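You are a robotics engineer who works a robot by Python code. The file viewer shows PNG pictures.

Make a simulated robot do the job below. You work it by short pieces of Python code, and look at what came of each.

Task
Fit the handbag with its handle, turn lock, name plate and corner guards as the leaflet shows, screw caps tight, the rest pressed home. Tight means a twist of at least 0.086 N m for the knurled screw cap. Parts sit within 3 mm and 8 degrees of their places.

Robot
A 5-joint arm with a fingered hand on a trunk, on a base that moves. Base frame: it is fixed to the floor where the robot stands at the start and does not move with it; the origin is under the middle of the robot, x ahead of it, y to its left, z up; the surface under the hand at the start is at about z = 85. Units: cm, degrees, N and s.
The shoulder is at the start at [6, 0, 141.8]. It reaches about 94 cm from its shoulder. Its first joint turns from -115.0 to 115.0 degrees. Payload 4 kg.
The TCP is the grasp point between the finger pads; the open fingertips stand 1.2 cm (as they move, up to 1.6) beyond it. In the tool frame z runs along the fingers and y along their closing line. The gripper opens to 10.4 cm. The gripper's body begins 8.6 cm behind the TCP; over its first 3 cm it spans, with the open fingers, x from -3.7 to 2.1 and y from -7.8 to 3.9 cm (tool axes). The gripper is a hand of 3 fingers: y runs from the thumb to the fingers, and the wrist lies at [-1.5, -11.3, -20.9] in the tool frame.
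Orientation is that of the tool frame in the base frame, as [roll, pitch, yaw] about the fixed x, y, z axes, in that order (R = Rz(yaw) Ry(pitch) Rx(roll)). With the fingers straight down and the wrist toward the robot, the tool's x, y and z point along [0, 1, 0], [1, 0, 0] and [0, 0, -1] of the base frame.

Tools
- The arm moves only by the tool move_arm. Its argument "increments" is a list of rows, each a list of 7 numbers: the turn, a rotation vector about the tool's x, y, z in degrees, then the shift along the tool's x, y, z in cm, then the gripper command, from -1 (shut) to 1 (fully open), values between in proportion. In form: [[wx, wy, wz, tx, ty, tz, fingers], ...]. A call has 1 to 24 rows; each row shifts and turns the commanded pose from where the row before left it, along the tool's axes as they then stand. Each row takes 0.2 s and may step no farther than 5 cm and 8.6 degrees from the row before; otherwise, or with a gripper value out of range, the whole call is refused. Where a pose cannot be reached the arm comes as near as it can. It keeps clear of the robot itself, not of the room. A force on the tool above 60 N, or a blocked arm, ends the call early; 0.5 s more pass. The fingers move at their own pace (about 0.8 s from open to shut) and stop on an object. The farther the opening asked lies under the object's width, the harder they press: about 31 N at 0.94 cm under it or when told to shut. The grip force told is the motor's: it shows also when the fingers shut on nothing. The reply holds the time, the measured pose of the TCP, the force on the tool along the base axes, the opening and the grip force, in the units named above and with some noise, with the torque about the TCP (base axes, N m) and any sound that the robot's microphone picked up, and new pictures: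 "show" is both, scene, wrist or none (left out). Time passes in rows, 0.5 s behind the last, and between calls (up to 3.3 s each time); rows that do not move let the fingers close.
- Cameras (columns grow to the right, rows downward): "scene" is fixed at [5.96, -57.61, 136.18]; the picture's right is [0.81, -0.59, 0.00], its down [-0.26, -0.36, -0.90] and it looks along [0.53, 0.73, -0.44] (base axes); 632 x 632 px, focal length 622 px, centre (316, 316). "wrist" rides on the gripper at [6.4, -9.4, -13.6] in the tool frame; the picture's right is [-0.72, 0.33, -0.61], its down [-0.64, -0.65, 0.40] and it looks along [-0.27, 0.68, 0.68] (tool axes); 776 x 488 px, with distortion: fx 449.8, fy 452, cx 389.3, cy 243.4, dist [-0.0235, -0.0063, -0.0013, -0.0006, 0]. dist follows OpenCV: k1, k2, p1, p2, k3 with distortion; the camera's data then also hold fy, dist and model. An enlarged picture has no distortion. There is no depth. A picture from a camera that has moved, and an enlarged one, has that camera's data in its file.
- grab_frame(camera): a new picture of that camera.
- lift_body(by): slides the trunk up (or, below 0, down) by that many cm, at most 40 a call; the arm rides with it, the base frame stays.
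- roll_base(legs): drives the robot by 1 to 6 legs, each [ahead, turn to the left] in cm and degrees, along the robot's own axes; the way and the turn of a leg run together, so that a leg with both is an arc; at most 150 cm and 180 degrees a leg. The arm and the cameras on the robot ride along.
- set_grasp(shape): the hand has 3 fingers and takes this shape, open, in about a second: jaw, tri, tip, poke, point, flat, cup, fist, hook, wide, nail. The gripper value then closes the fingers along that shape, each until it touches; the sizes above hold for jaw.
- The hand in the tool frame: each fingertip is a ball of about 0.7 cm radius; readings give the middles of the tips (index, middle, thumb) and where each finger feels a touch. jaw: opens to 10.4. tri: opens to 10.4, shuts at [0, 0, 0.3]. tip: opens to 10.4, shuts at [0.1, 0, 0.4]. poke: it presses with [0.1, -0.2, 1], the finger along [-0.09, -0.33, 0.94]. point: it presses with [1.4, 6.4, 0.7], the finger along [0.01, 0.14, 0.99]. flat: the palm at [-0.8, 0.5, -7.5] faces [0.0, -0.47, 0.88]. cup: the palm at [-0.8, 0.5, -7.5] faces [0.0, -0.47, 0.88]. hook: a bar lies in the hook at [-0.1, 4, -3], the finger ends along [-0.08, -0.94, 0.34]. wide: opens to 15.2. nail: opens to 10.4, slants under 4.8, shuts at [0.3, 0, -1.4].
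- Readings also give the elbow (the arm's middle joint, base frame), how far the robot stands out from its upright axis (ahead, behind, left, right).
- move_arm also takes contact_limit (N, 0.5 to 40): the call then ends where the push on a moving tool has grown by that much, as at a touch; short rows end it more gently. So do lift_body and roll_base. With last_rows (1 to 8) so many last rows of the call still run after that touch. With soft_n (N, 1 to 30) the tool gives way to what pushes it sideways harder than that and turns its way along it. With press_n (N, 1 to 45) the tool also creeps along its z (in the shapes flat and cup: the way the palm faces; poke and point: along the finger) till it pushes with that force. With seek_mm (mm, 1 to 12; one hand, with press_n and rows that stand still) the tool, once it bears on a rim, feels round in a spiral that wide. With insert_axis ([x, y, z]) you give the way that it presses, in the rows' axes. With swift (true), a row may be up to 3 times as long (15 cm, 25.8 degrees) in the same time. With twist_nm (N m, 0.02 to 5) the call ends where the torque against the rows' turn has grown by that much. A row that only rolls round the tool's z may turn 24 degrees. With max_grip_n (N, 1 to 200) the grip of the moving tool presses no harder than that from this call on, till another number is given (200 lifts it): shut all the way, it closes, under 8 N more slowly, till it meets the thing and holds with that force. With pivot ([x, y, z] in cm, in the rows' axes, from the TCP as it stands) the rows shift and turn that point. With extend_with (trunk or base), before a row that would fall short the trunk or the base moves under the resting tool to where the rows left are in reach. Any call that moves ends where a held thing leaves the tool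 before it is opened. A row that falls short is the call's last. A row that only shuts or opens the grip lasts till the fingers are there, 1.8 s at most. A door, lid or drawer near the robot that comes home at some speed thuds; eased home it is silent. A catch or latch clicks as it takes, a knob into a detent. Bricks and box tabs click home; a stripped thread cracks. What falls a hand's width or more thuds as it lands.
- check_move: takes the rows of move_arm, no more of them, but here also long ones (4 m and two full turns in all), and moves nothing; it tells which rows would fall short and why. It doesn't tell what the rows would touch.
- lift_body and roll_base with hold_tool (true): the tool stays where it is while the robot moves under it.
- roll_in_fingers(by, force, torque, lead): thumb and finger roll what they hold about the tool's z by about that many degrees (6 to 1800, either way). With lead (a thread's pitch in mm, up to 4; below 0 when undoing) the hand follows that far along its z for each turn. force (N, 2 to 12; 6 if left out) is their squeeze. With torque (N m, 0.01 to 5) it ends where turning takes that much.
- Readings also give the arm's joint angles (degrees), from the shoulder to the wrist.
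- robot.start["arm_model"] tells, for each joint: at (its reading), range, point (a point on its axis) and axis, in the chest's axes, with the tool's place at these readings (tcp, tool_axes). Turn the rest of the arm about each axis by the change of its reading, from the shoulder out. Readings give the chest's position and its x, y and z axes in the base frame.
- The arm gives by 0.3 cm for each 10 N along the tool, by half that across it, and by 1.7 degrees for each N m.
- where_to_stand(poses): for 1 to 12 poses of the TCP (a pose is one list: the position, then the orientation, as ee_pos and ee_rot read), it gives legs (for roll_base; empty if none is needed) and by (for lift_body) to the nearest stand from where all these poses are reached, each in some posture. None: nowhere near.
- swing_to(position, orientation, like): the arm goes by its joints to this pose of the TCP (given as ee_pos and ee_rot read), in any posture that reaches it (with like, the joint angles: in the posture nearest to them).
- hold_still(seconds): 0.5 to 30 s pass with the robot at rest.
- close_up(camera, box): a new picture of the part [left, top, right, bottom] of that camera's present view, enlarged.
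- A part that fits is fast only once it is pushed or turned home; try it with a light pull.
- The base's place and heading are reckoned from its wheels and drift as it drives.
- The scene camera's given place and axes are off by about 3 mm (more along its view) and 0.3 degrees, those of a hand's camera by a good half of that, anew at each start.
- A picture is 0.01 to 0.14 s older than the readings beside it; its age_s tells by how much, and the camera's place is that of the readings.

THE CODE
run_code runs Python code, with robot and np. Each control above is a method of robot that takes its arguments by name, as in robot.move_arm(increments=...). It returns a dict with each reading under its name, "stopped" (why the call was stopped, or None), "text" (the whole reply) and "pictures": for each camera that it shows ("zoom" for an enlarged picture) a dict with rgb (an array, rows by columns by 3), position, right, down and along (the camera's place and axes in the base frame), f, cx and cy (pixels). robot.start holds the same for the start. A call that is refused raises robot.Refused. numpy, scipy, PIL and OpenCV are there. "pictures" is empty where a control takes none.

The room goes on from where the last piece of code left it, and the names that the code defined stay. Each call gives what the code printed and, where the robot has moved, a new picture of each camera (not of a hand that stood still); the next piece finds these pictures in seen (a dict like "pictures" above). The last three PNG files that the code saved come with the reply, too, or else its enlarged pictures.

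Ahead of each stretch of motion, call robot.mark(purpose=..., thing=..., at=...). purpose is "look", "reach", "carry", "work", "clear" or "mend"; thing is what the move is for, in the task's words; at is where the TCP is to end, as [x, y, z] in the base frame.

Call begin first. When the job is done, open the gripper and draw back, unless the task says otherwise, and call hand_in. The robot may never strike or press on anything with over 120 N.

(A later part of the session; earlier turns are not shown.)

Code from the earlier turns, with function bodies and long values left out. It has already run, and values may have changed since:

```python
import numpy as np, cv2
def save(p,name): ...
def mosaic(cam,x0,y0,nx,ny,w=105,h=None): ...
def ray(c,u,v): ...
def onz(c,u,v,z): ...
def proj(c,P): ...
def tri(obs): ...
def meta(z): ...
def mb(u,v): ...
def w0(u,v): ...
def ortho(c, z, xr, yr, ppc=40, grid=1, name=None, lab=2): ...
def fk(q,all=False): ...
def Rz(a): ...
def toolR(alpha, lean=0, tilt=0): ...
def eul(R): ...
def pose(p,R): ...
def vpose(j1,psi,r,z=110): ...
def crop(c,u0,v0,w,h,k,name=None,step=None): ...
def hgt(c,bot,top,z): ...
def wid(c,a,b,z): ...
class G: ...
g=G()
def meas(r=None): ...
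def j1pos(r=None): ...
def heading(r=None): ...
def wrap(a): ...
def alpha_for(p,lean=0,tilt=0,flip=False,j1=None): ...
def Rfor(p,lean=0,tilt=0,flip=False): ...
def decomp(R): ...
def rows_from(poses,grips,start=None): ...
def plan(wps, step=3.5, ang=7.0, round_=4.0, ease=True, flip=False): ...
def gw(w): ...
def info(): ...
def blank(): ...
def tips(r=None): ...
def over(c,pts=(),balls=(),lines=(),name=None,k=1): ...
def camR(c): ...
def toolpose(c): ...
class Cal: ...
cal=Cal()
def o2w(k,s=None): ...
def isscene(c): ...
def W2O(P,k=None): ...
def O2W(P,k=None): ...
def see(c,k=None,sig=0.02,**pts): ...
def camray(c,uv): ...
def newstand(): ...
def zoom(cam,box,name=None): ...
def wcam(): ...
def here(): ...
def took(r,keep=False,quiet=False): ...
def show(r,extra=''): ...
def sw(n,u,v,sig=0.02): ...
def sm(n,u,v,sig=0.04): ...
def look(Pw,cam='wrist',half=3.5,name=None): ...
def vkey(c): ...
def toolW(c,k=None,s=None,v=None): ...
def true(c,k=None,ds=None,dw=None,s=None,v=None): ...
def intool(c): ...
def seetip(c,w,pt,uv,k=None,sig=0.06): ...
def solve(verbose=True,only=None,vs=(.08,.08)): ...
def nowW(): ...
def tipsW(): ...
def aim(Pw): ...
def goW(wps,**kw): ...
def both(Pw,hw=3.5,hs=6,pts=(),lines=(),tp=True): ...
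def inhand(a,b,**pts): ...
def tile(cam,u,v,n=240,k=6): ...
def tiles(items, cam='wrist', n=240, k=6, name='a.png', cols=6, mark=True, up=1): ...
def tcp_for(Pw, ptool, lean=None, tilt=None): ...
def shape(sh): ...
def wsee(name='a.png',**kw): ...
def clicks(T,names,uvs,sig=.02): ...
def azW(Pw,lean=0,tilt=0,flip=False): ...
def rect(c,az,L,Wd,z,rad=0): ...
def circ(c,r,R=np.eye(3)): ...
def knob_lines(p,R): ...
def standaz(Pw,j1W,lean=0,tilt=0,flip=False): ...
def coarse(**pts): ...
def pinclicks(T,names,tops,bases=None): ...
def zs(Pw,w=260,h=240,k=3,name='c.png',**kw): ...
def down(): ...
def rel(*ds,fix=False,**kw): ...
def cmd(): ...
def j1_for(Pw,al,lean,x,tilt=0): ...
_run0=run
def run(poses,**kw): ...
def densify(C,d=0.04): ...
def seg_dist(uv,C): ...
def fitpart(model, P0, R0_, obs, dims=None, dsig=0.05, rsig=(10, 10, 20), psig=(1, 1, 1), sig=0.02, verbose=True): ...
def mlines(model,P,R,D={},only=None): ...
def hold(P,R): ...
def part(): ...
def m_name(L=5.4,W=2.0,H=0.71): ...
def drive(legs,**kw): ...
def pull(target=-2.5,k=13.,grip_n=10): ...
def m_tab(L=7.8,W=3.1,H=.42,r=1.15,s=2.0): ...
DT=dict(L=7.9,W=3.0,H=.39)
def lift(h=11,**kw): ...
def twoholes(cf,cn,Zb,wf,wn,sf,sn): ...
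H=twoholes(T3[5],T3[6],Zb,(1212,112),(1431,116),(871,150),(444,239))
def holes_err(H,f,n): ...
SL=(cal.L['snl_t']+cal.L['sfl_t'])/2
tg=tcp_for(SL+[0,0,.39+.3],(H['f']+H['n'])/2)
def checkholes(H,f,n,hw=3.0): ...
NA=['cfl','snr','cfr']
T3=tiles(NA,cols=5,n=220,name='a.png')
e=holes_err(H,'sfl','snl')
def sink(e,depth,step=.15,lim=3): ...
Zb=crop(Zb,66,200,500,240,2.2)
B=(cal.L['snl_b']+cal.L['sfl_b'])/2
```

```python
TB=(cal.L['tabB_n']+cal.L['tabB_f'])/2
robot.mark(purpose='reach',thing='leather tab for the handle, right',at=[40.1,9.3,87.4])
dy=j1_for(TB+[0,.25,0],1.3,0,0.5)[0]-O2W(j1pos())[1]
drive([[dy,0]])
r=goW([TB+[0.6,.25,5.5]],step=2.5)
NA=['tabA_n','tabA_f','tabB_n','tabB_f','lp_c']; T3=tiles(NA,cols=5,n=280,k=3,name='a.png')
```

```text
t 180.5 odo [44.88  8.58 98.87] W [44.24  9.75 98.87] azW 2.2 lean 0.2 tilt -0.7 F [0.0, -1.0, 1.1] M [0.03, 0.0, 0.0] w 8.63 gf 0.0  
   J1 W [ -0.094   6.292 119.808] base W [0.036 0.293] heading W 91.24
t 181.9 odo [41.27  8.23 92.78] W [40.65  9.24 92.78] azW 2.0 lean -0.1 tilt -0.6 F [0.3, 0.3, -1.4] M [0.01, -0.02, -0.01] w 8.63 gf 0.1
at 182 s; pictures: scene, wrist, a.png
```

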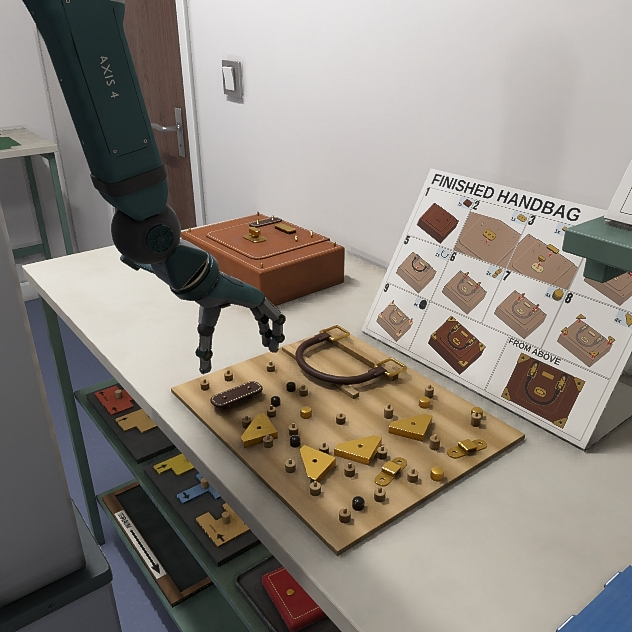

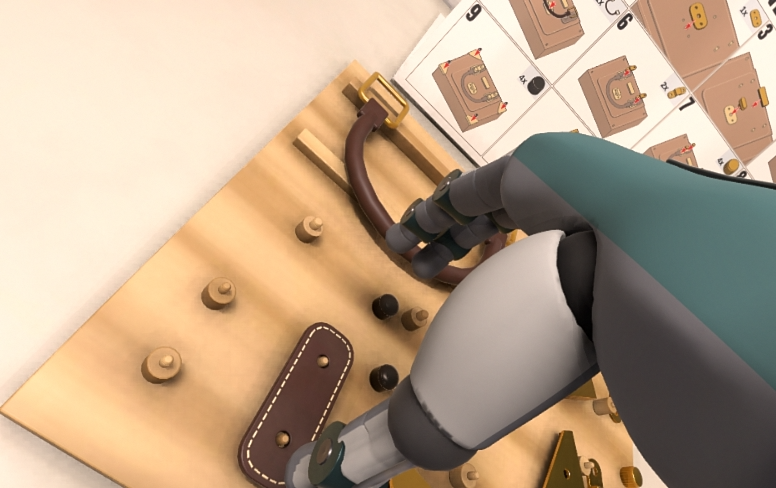

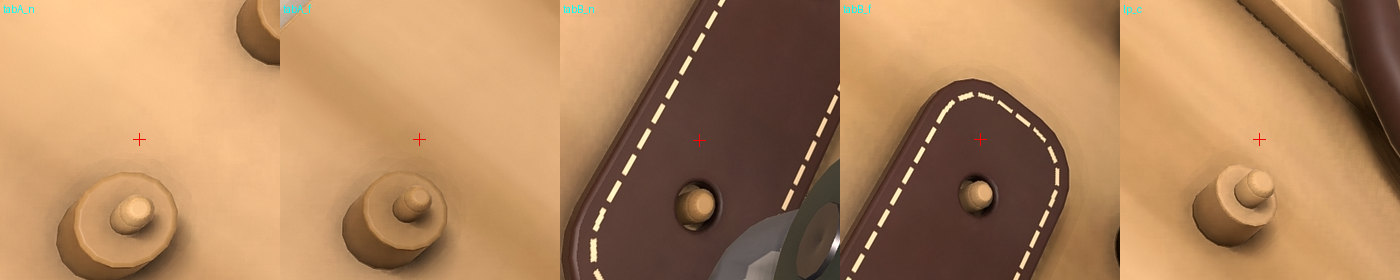

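```python
clicks(T3,NA,[(138,210),(418,198),(701,204),(981,192),(1261,182)],.025); solve()
TB=(cal.L['tabB_n']+cal.L['tabB_f'])/2
tg=np.r_[TB[0]+0.02,TB[1]+.2,87.33]
r=goW([tg+[0,0,2],tg+[0,0,1.2]],step=2,round_=1)
r=goW([tg],step=.5,contact_limit=3)
Za,Zb=both(TB,hw=4.2,hs=7,pts=[cal.L['tabB_n'],cal.L['tabB_f']]); print(tipsW())
```

```text
rms cm 0.035 worst [(('tip', 1, 'S'), [0.21, -0.05]), (('tip', 1, 'W'), [-0.12, 0.1]), (('rail_b', 0, 'S'), [-0.09, 0.05])]
scene [-0.117  0.028  0.166 -0.033  0.253  0.04 ] 
wrist [-0.039  0.128  0.103  0.285  0.198 -0.036] +- [0.041 0.039 0.052 0.078 0.07  0.116]
stand 9 [0.338 0.012 2.148] view [ 0.004  0.004  0.091 -0.001  0.004 -0.003]
t 183.3 odo [40.18  7.87 88.3 ] W [40.23  9.37 88.3 ] azW 1.2 lean -0.1 tilt -0.6 F [0.6, -0.4, 0.8] M [0.0, 0.0, 0.0] w 8.63 gf 0.0  
t 184.6 odo [40.19  7.73 87.35] W [40.25  9.23 87.35] azW 1.1 lean -0.1 tilt -0.7 F [-0.4, 0.3, 0.1] M [-0.01, 0.02, -0.02] w 8.63 gf 0.1  
[[45.434  9.877 87.038]
 [45.305  8.264 87.009]
 [35.045  9.221 86.931]]
at 185 s; pictures: scene, wrist, a.png, b.png
```

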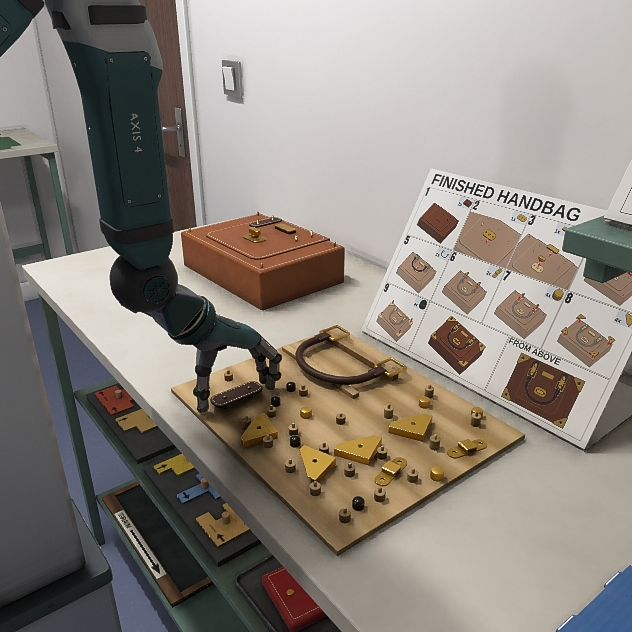

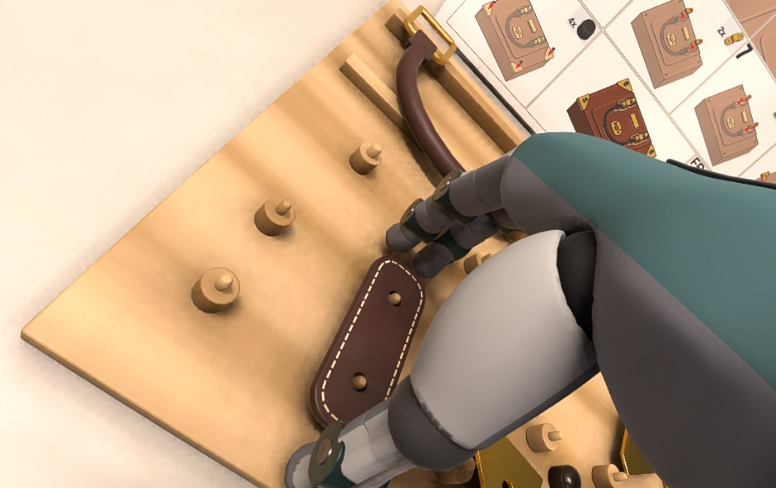

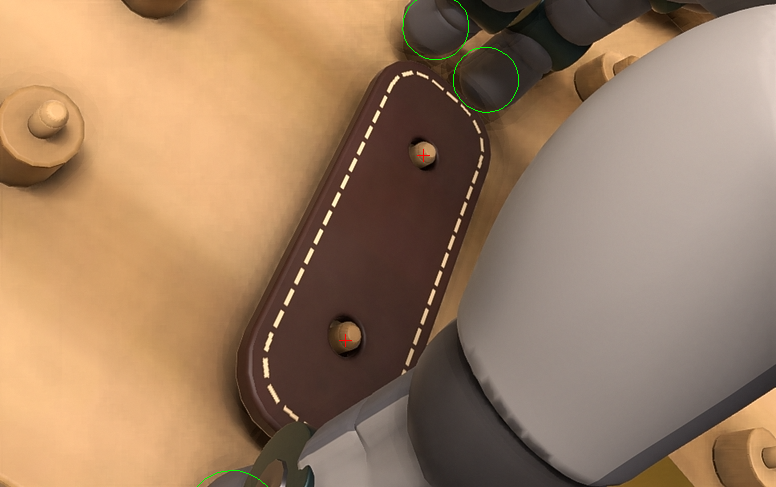

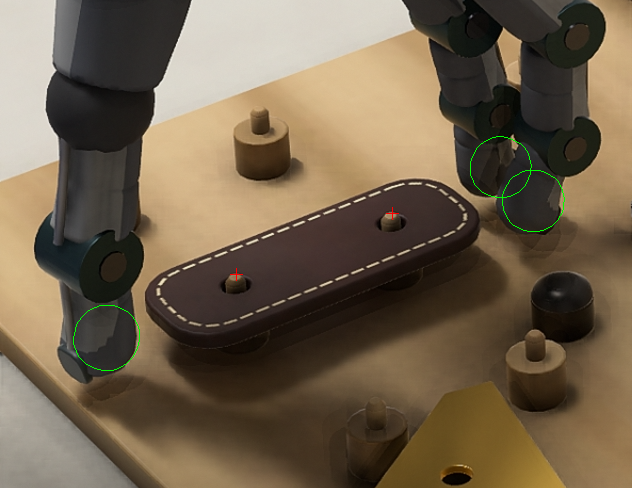

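```python
r=rel([0,0,0],[0,0,0],[0,0,0],grip=gw(6.9),max_grip_n=6)
assert g.st['gripper_width']>7.1
SR=(cal.L['snr_t']+cal.L['sfr_t'])/2
robot.mark(purpose='carry',thing='leather tab for the handle, right',at=[float(SR[0]),float(SR[1])+.3,94.6])
r=lift(11,max_grip_n=7)
dy=j1_for(SR+[0,.3,0],3.8,0,-0.2)[0]-O2W(j1pos())[1]
drive([[dy,0]])
r=goW([[SR[0]-2.5,SR[1]-1.5,98.3]],step=3.5)
NA=['cfl','sfl','snl','sfr','snr']; T3=tiles(NA,cols=5,n=280,k=3,name='a.png'); T4=tiles([(397,299),(361,380)],n=220,name='c.png')
p,R=nowW(); Zb=look(p+R@[-.3,0,.2],'scene',6.5); Zb=crop(Zb,16,200,600,240,2.2,'b.png')
```

```text
t 186.0 odo [40.18  7.73 87.36] W [40.24  9.23 87.36] azW 1.1 lean -0.1 tilt -0.6 F [0.3, 0.2, 0.5] M [0.02, 0.01, -0.01] w 7.39 gf 6.1  
    mean force: [-0.03, -0.37, 0.08]
    touch: [[0.48, 3.86, 0.39], [-1.01, 3.92, 0.41], [0.07, -3.92, 0.33]]
t 187.9 odo [40.14  7.77 98.35] W [40.2   9.27 98.35] azW 1.2 lean -0.1 tilt -0.6 F [-1.1, 0.1, 0.7] M [-0.01, 0.0, 0.0] w 7.34 gf 7.0  
    touch: [[0.36, 3.96, 0.4], [-1.02, 3.89, 0.3], [-0.08, -3.87, 0.21]]
t 190.2 odo [40.66 36.83 98.43] W [39.63 38.33 98.43] azW 1.2 lean -0.2 tilt -0.6 F [-0.2, 0.6, 0.3] M [-0.01, -0.01, 0.02] w 7.34 gf 7.1  
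    touch: [[0.39, 3.93, 0.32], [-0.97, 3.97, 0.39], [-0.13, -3.89, 0.22]]
   J1 W [  0.244  36.17  119.838] base W [ 0.346 30.171] heading W 90.97
t 193.0 odo [73.69 37.96 98.14] W [72.6  40.7  98.14] azW 2.3 lean 0.1 tilt -0.7 F [0.0, -0.4, -0.5] M [-0.04, 0.02, 0.0] w 7.29 gf 6.9  
    touch: [[0.38, 3.94, 0.43], [-0.94, 3.9, 0.4], [-0.04, -3.83, 0.29]]
at 193 s; pictures: scene, wrist, a.png, c.png, b.png
```

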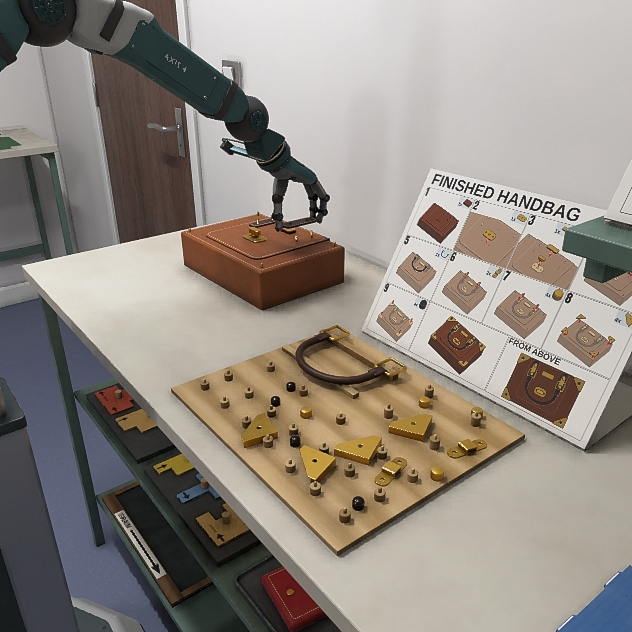

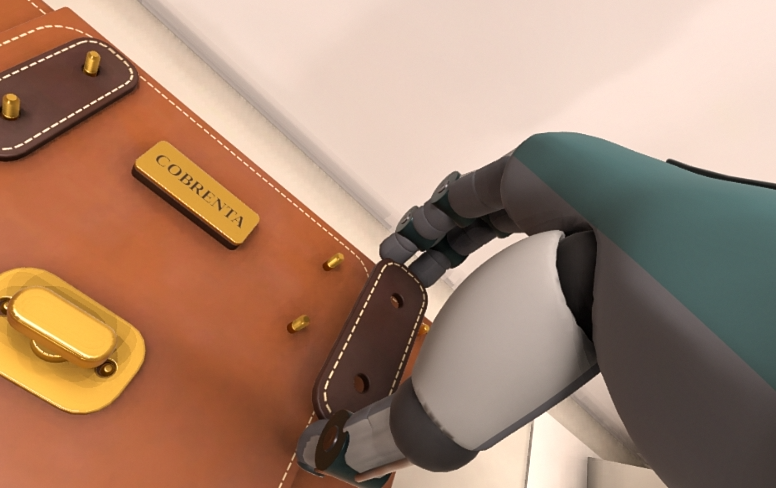

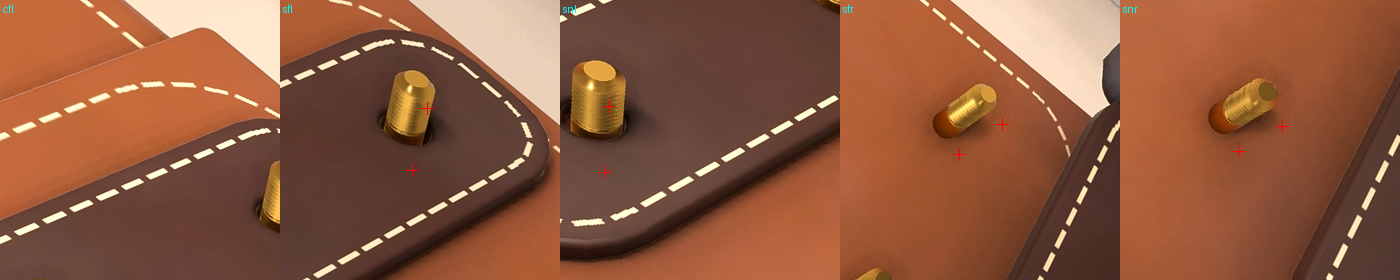

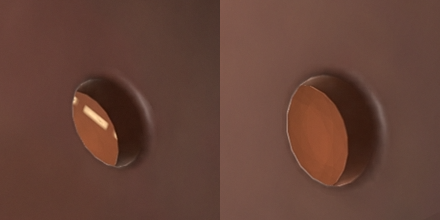

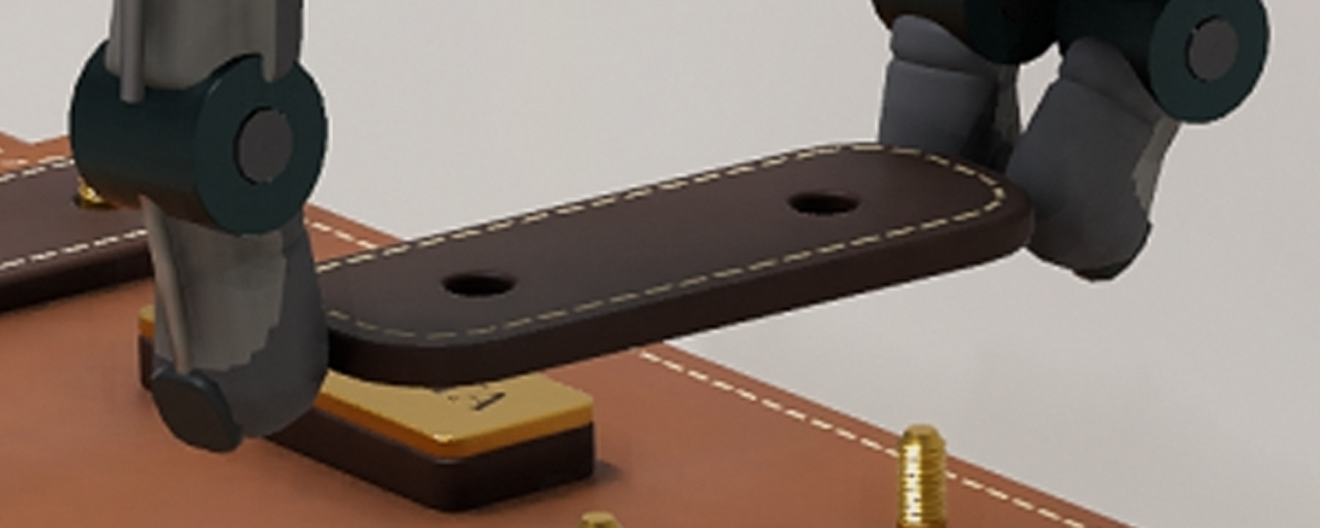

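```python
pinclicks(T3,NA,[None,(414,79),(600,70),(988,93),(1267,92)],[None,None,None,(947,123),(1225,118)]); solve()
H=twoholes(T4[0],T4[1],Zb,(110,120),(333,130),(824,202),(479,283))
SR=(cal.L['snr_t']+cal.L['sfr_t'])/2
tg=tcp_for(SR+[0,0,.39+.3],(H['f']+H['n'])/2); print(tg,azW(tg,0,g.tilt))
r=goW([tg+[0,0,1.0],tg],step=1.4,round_=1.2)
NA=['sfl','pr']; T3=tiles(NA,cols=5,n=220,name='a.png'); Za,Zb=checkholes(H,'sfr','snr')
```

```text
rms cm 0.035 worst [(('tip', 1, 'S'), [0.21, -0.06]), (('tip', 1, 'W'), [-0.12, 0.1]), (('rail_b', 0, 'S'), [-0.09, 0.05])]
scene [-0.115  0.041  0.158 -0.03   0.255  0.04 ] 
wrist [-0.044  0.132  0.097  0.299  0.216 -0.038] +- [0.04  0.039 0.052 0.077 0.064 0.115]
stand 10 [-1.11  -0.266  2.018] view [-0.002 -0.002  0.039  0.007 -0.002  0.002]
f W [74.22  40.026 98.244] tool [-0.291  1.949 -0.041] miss [0.0, 0.0]
n W [70.238 39.899 98.259] tool [-0.266 -2.035 -0.105] miss [0.002, 0.002]
len 3.98 yaw in hand -0.3 pitch 0.9
[74.933 42.38  95.465] 3.8383563449697933
t 194.5 odo [76.22 39.97 95.44] W [74.72 42.34 95.44] azW 3.7 lean 0.1 tilt -0.5 F [0.3, -0.1, 0.5] M [-0.01, 0.0, 0.01] w 7.29 gf 7.4  
    touch: [[0.38, 3.89, 0.37], [-1.0, 3.86, 0.41], [-0.17, -3.77, 0.31]]
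far [ 0.225  0.052 -0.653] near [ 0.212  0.019 -0.682]
at 195 s; pictures: scene, wrist, a.png, b.png, c.png
```

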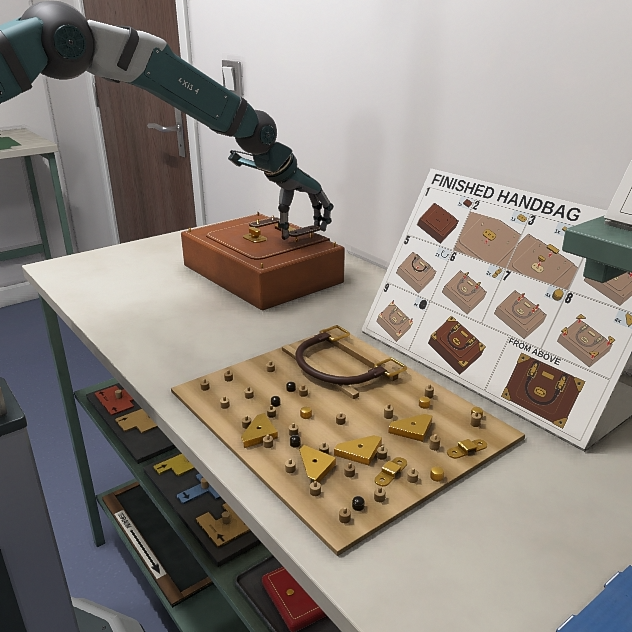

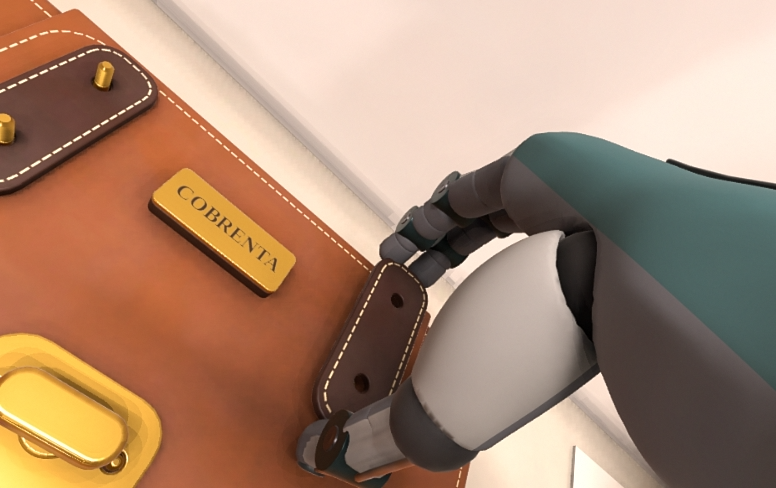

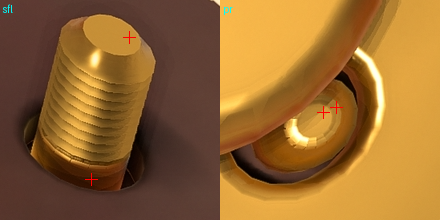

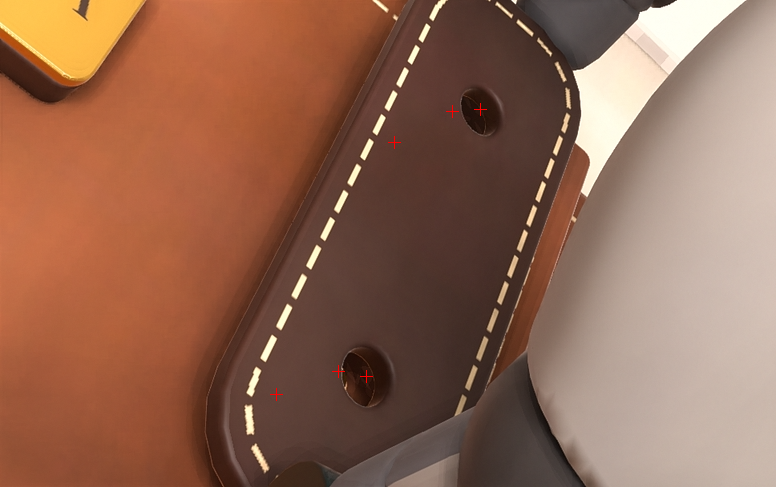

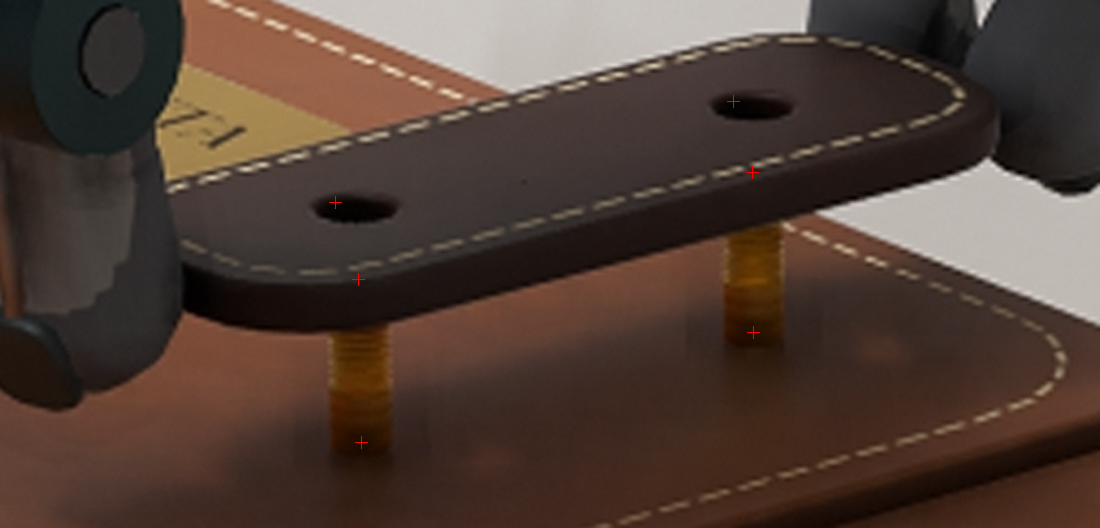

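```python
HELP8=r'''
g.est=None
_solve0=globals().get('_solve0',solve)
def solve(**kw):
    kw.setdefault('vs',(.1,.08)); _solve0(**kw)
    used=any(vkey(o[0])==vkey(g.cam) for o in cal.obs[-12:] if not isscene(o[0])) or any(vkey(o[1])==vkey(g.cam) for o in cal.tobs[-6:])
    g.est=nowW()[0] if used else None
def estW(): return g.est if g.est is not None else nowW()[0]
def aim(Pw):
    A,_=o2w(cal.k); return cmd()[0]+A.T@(np.array(Pw,float)-estW())
def cmd(): return g.cmd if g.cmd is not None else here()
def run(poses,**kw):
    if kw.get('check'): return _run0(poses,**kw)
    p0=cmd()[0]; e0=estW(); F0=np.linalg.norm(g.st['force']); r=_run0(poses,**kw); A,_=o2w(cal.k)
    g.est=None
    if g.cmd is not None and F0<2.2 and np.linalg.norm(r['force'])<2.2:
        e=e0+A@(g.cmd[0]-p0); d=e-nowW()[0]
        if np.linalg.norm(d)<0.45:
            w=0.75 if np.linalg.norm(g.cmd[0]-p0)<12 else 0.4
            cal.vw[vkey(g.cam)]=np.r_[w*d,0,0,0]; g.est=nowW()[0]
        else: g.cmd=None
    elif np.linalg.norm(r['force'])<2.2: g.cmd=None
    if (r['stopped'] and 'as much as was asked' not in r['stopped'] and not kw.get('seek_mm') and not kw.get('twist_nm')) or 'out of reach' in r['text']: raise RuntimeError('unexpected stop')
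    return r
_took0=globals().get('_took0',took)
def took(r,keep=False,quiet=False):
    e=g.est; _took0(r,keep,quiet); g.est=None
    if keep=='still' and e is not None: cal.vw[vkey(g.cam)]=np.r_[e-nowW()[0],0,0,0]; g.est=e
    return r
def shape(sh):
    r=took(robot.set_grasp(shape=sh),keep='still'); g.grip=1.0; return r
'''
exec(HELP8); open('help8.py','w').write(HELP8)
see(T3[0],sfl_t=(110,33),sig=.02); see(T3[1],pr_t=(316,120),sig=.03)
seetip(Zb,g.cam,H['n'],(356,207),sig=.02); seetip(Zb,g.cam,H['f'],(752,105),sig=.02); solve()
e=holes_err(H,'sfr','snr')
r=sink(e,1.25)
Za,Zb=checkholes(H,'sfr','snr')
```

```text
rms cm 0.035 worst [(('tip', 1, 'S'), [0.22, -0.06]), (('tip', 1, 'W'), [-0.12, 0.1]), (('rail_b', 0, 'S'), [-0.09, 0.06])]
scene [-0.128  0.038  0.153 -0.024  0.254  0.037] 
wrist [-0.035  0.121  0.073  0.321  0.229 -0.038] +- [0.04  0.039 0.05  0.076 0.064 0.115]
stand 10 [-1.041 -0.356  2.049] view [ 0.058 -0.026 -0.033  0.001 -0.001  0.015]
far [ 0.092  0.114 -0.608] near [ 0.078  0.082 -0.636]
t 197.3 odo [76.29 39.96 94.44] W [74.86 42.28 94.44] azW 3.6 lean 0.1 tilt -0.4 F [0.2, 0.5, 0.1] M [0.0, 0.07, 0.01] w 7.27 gf 7.2 STOP: stopped in row 10: the force on the tool changed by as much as was asked; the commanded pose now lies on the row's line, as far along as the tool got 
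    touch: [[0.38, 3.87, 0.27], [-0.98, 3.91, 0.46], [-0.05, -3.97, 0.46]]
    stopped in row 10: the force on the tool changed by as much as was asked; the commanded pose now lies on the row's line, as far along as the tool got
far [0.073 0.104 0.368] near [0.06  0.063 0.331]
at 197 s; pictures: scene, wrist, b.png, c.png
```

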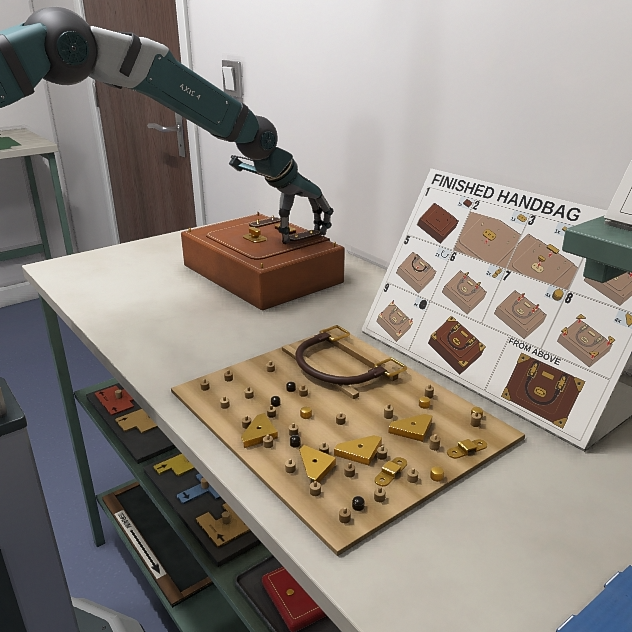

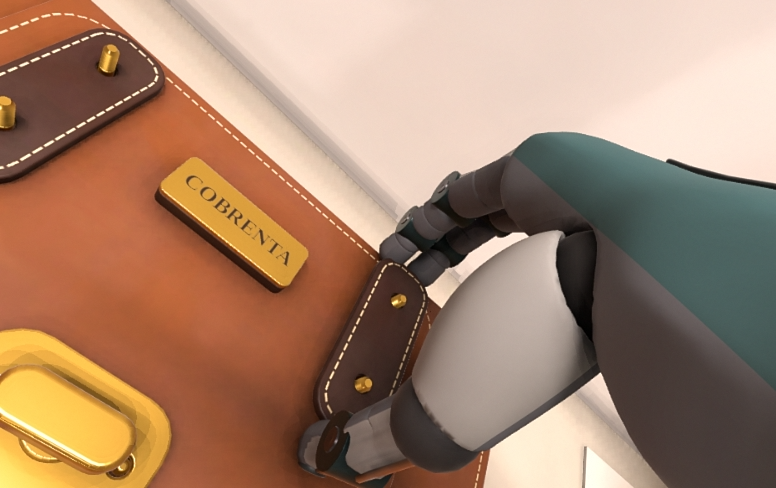

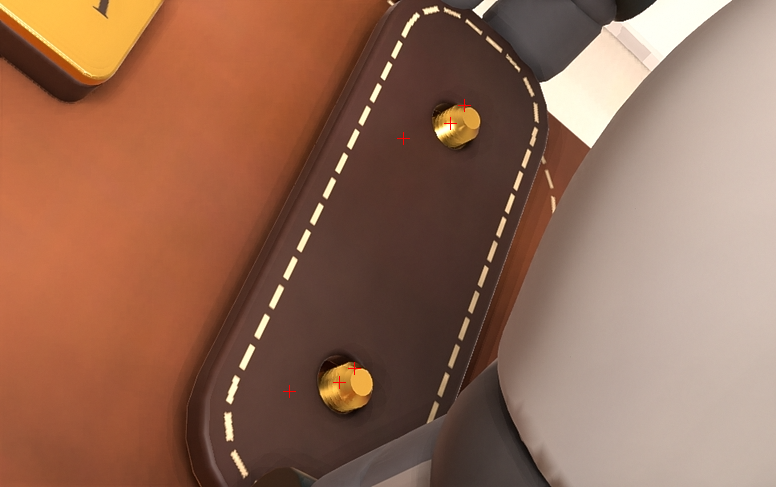

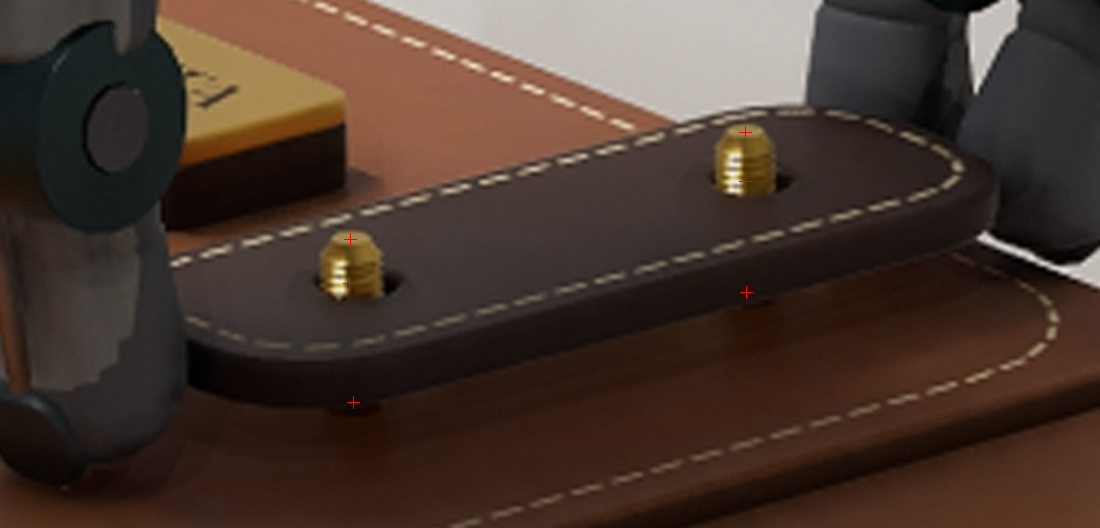

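```python
robot.mark(purpose='clear',thing='leather tab for the handle, right',at=[52,40,99])
r=rel([0,0,0.02],[0,0,0],[0,0,0.2],grip=[gw(8.1),gw(8.8),gw(8.8)])
g.tilt=0
r=goW([[74.8,42.3,99],[51,39,99]],step=3.5,round_=4,grip=[gw(8.8)]*4+[gw(6),gw(4),gw(3.2)])
Zb=look(SR+[0,0,-1],'scene',5.5); Zb=crop(Zb,66,200,500,240,1.5); B=(cal.L['snr_b']+cal.L['sfr_b'])/2; over(true(Zb),lines=mlines(m_tab,B,Rz(3.5),DT,['top']),name='c.png')
MH,_=mosaic('scene',285,315,2,1,w=106); MH=crop(MH,0,0,800,480,2,'b.png')
ortho(true(MH),87.45,(49,66),(-3,19),ppc=50,grid=1,lab=1,name='a.png')
```

```text
t 198.8 odo [76.48 39.91 94.67] W [75.04 42.24 94.67] azW 3.6 lean 0.2 tilt -0.4 F [-0.3, 0.1, 1.1] M [0.01, 0.0, -0.02] w 8.63 gf 0.2  
t 201.3 odo [52.28 37.5  98.96] W [50.95 38.97 98.96] azW 2.0 lean 0.0 tilt -0.0 F [-0.6, -0.6, -0.8] M [-0.04, -0.03, 0.04] w 3.38 gf 0.1
at 201 s; pictures: scene, wrist, c.png, b.png, a.png
```

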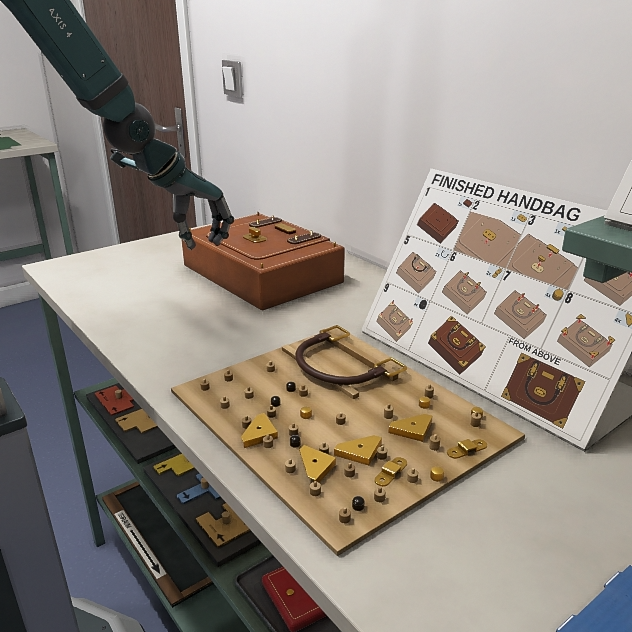

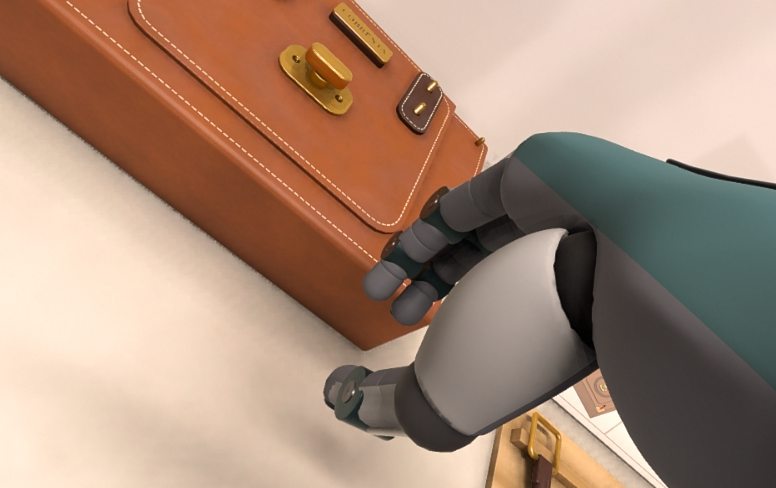

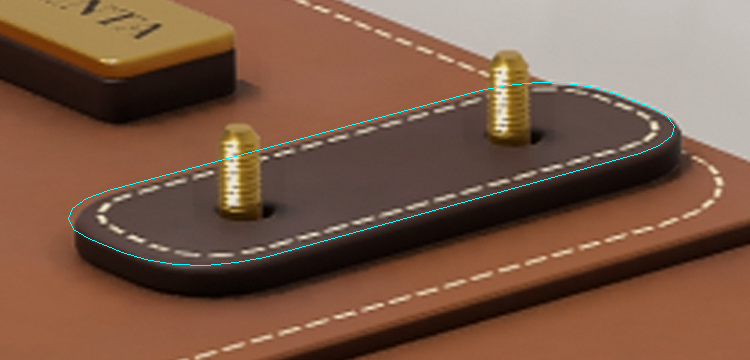

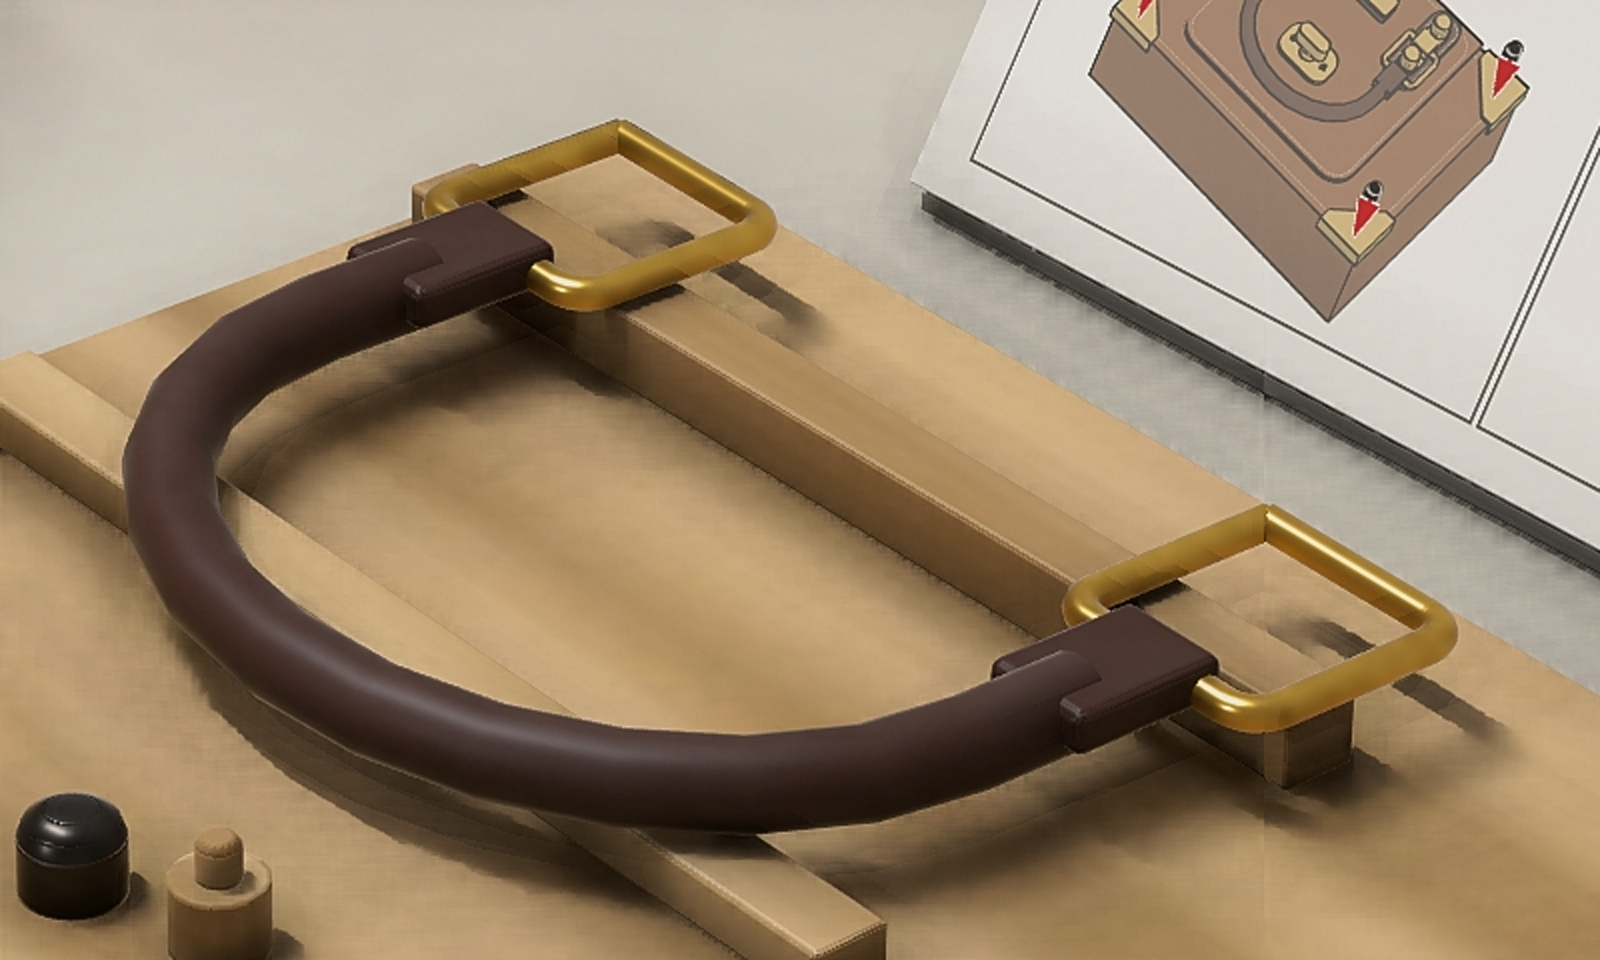

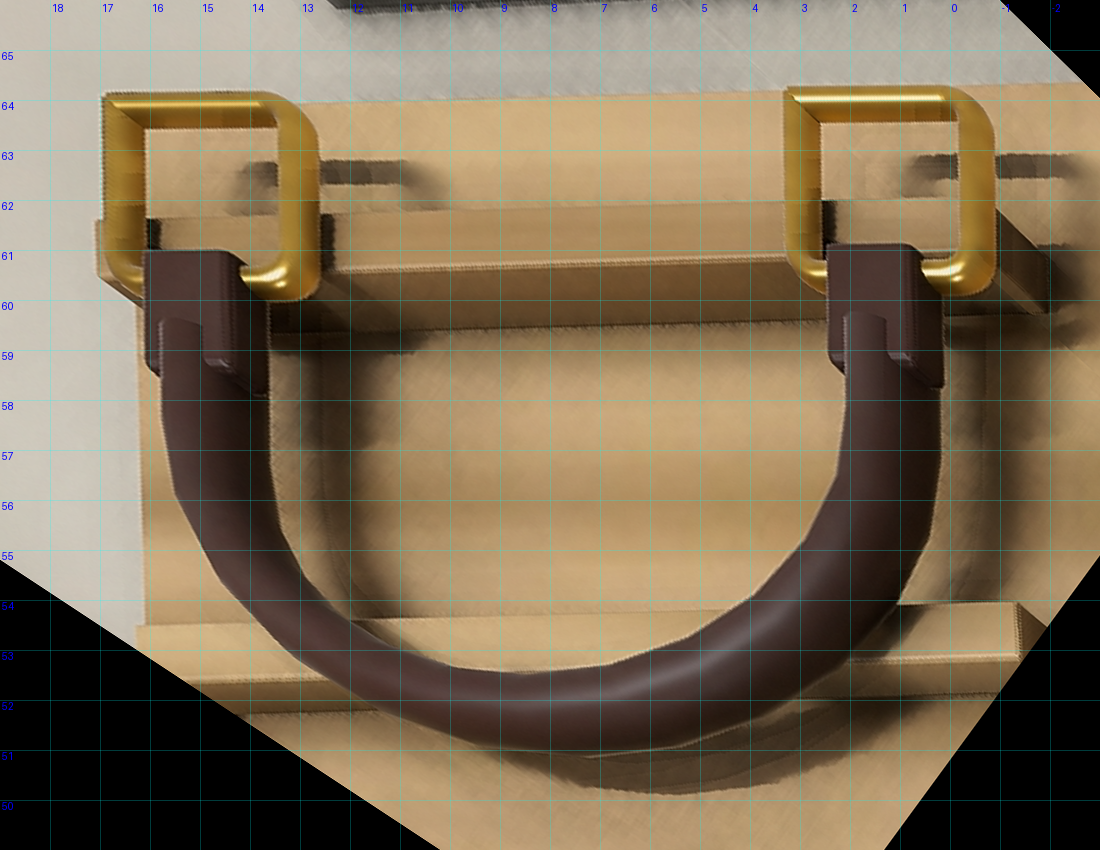

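```python
Sc=dict(robot.grab_frame(camera='scene')['pictures']['scene']); Sc['k']=cal.k
save(Sc,'a.png')
Z=look([58,8,87.4],'scene',9); save(Z,'b.png')
Z2=look([68,48,93.5],'scene',14); save(Z2,'c.png')
info()
print({k:np.round(v,2).tolist() for k,v in cal.L.items()})
```

```text
    fingertips [[0.58, 2.29, 0.31], [-1.13, 2.25, 0.31], [0.06, -2.34, 0.18]]
    joint angles [88.8, 26.7, 0.0, 122.6, 0.0, -6.3, 0.0]
    elbow [19.79, 35.99, 148.49]
    trunk travel left (down, up) [-71.2, 27.8]
    robot x, y, heading [1.19, 29.96, 88.7]
    stands out [28.6, 28.6, 32.6, 57.2]
    chest position [1.16, 30.05, 119.84]
    heading 88.83 J1 [  1.282  36.049 119.84 ]
{'board_fl': [65.77, 18.8, 85.85], 'board_fr': [66.72, -20.1, 85.87], 'gcap1': [45.89, 0.31, 86.96], 'gcap2': [60.74, -7.57, 86.99], 'gcap3': [64.68, -13.61, 86.99], 'leaf': [68.73, 15.5, 85.09], 'lp_c': [48.47, 13.4, 87.46], 'lp_h1': [48.44, 15.17, 87.19], 'lp_h2': [48.53, 11.56, 87.19], 'p1': [48.69, 4.88, 87.48], 'p2': [42.22, 3.27, 87.46], 'p3': [48.89, -3.61, 87.34], 'p_far': [63.13, -14.72, 87.91], 'p_knob': [54.95, -6.47, 87.92], 'rail_b': [53.68, -0.52, 85.9], 'rail_b2': [53.21, 17.42, 85.91], 'rail_t3': [54.36, 17.49, 86.64], 'tabA_f': [41.96, 14.92, 87.45], 'tabA_n': [37.96, 14.81, 87.45], 'tabB_f': [42.12, 9.12, 87.46], 'tabB_n': [38.11, 9.0, 87.46], 'cfl_b': [76.25, 62.4, 93.21], 'cfl_t': [76.24, 62.41, 94.05], 'cfr_b': [77.86, 35.66, 93.21], 'cfr_t': [77.86, 35.66, 94.05], 'cnl_b': [58.5, 61.22, 93.2], 'cnl_t': [58.5, 61.22, 94.06], 'cnr_b': [60.16, 34.51, 93.2], 'cnr_t': [60.16, 34.51, 94.06], 'np_b': [74.76, 48.86, 93.53], 'np_t': [74.76, 48.86, 93.96], 'pl_b': [66.88, 50.18, 93.51], 'pl_t': [66.88, 50.18, 93.85], 'post_b': [67.0, 48.37, 93.51], 'post_t': [67.0, 48.37, 94.37], 'pr_b': [67.1, 46.56,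 93.52], 'pr_t': [67.1, 46.56, 93.85], 'sfl_b': [76.04, 55.76, 93.52], 'sfl_t': [76.04, 55.76, 94.87], 'sfr_b': [76.89, 42.22, 93.52], 'sfr_t': [76.89, 42.22, 94.86], 'snl_b': [72.06, 55.51, 93.51], 'snl_t': [72.06, 55.51, 94.86], 'snr_b': [72.9, 41.95, 93.52], 'snr_t': [72.9, 41.95, 94.86], 'pa': [38.25, 3.1, 87.5], 'pb': [38.37, -2.07, 87.5], 'pc': [42.4, -1.88, 87.4], 'pd': [43.27, -7.44, 87.4], 'pe': [38.03, -7.63, 87.5], 'pf': [38.17, -12.59, 87.5], 'pg': [43.33, -12.47, 87.5], 'ph': [48.74, -12.2, 87.4], 'pi': [48.89, -17.59, 87.4], 'pj': [43.49, -17.75, 87.5], 'pk': [38.2, -17.98, 87.5], 'pn': [55.17, -15.0, 87.94], 'pm': [62.92, -6.25, 87.9], 'b1': [47.94, 6.91, 87.05], 'b2': [44.09, 5.05, 87.05], 'b3': [41.25, -3.95, 87.05], 'b4': [40.72, -17.3, 87.05], 'gcap4': [51.3, -19.14, 86.99], 'G1': [38.56, 0.53, 86.98], 'G2': [40.58, -9.13, 86.98], 'G3': [46.83, -10.2, 86.98], 'G4': [55.43, -10.77, 86.99]}
at 201 s; pictures: a.png, b.png, c.png
```

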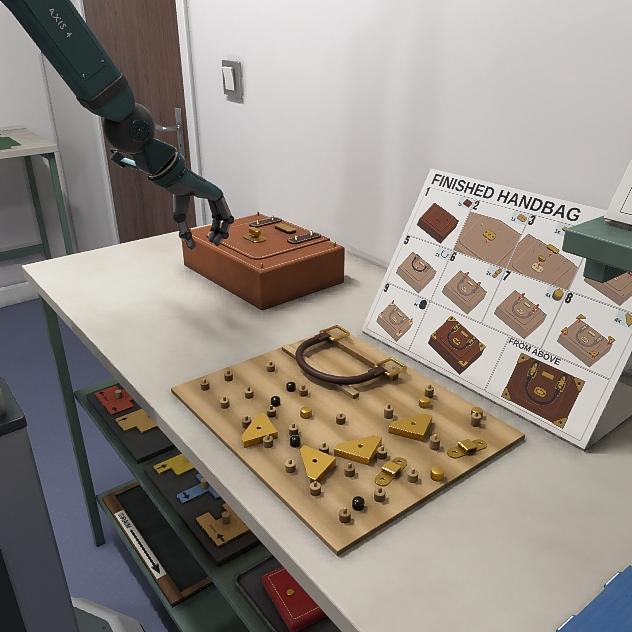

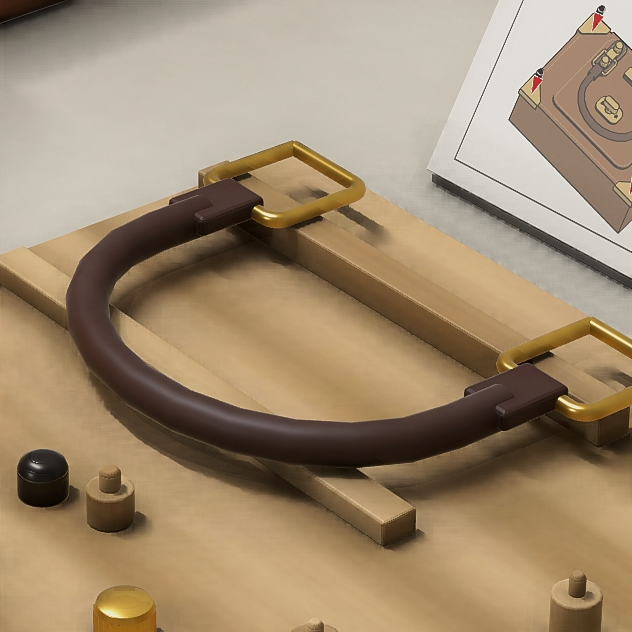

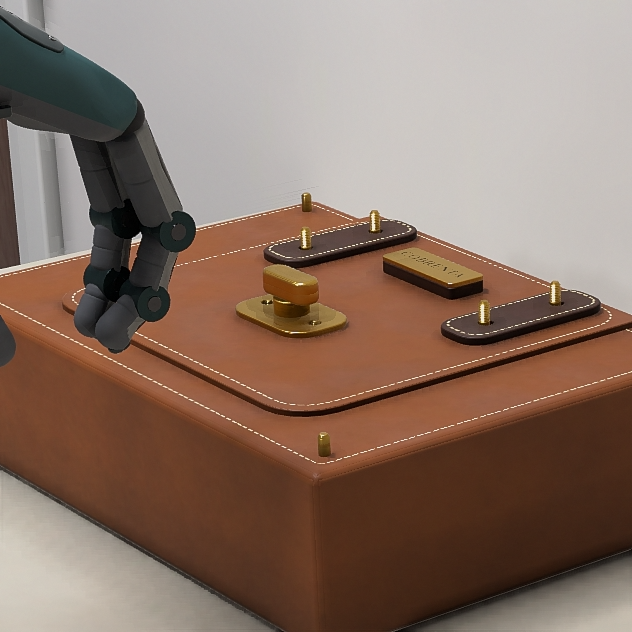

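```python
Za=zoom('scene',[490,335,600,445],'a.png')
Zb=zoom('scene',[385,235,490,340],'b.png')
Zc=zoom('scene',[480,265,610,385],'c.png')
```

```text
at 201 s; pictures: a.png, b.png, c.png
```

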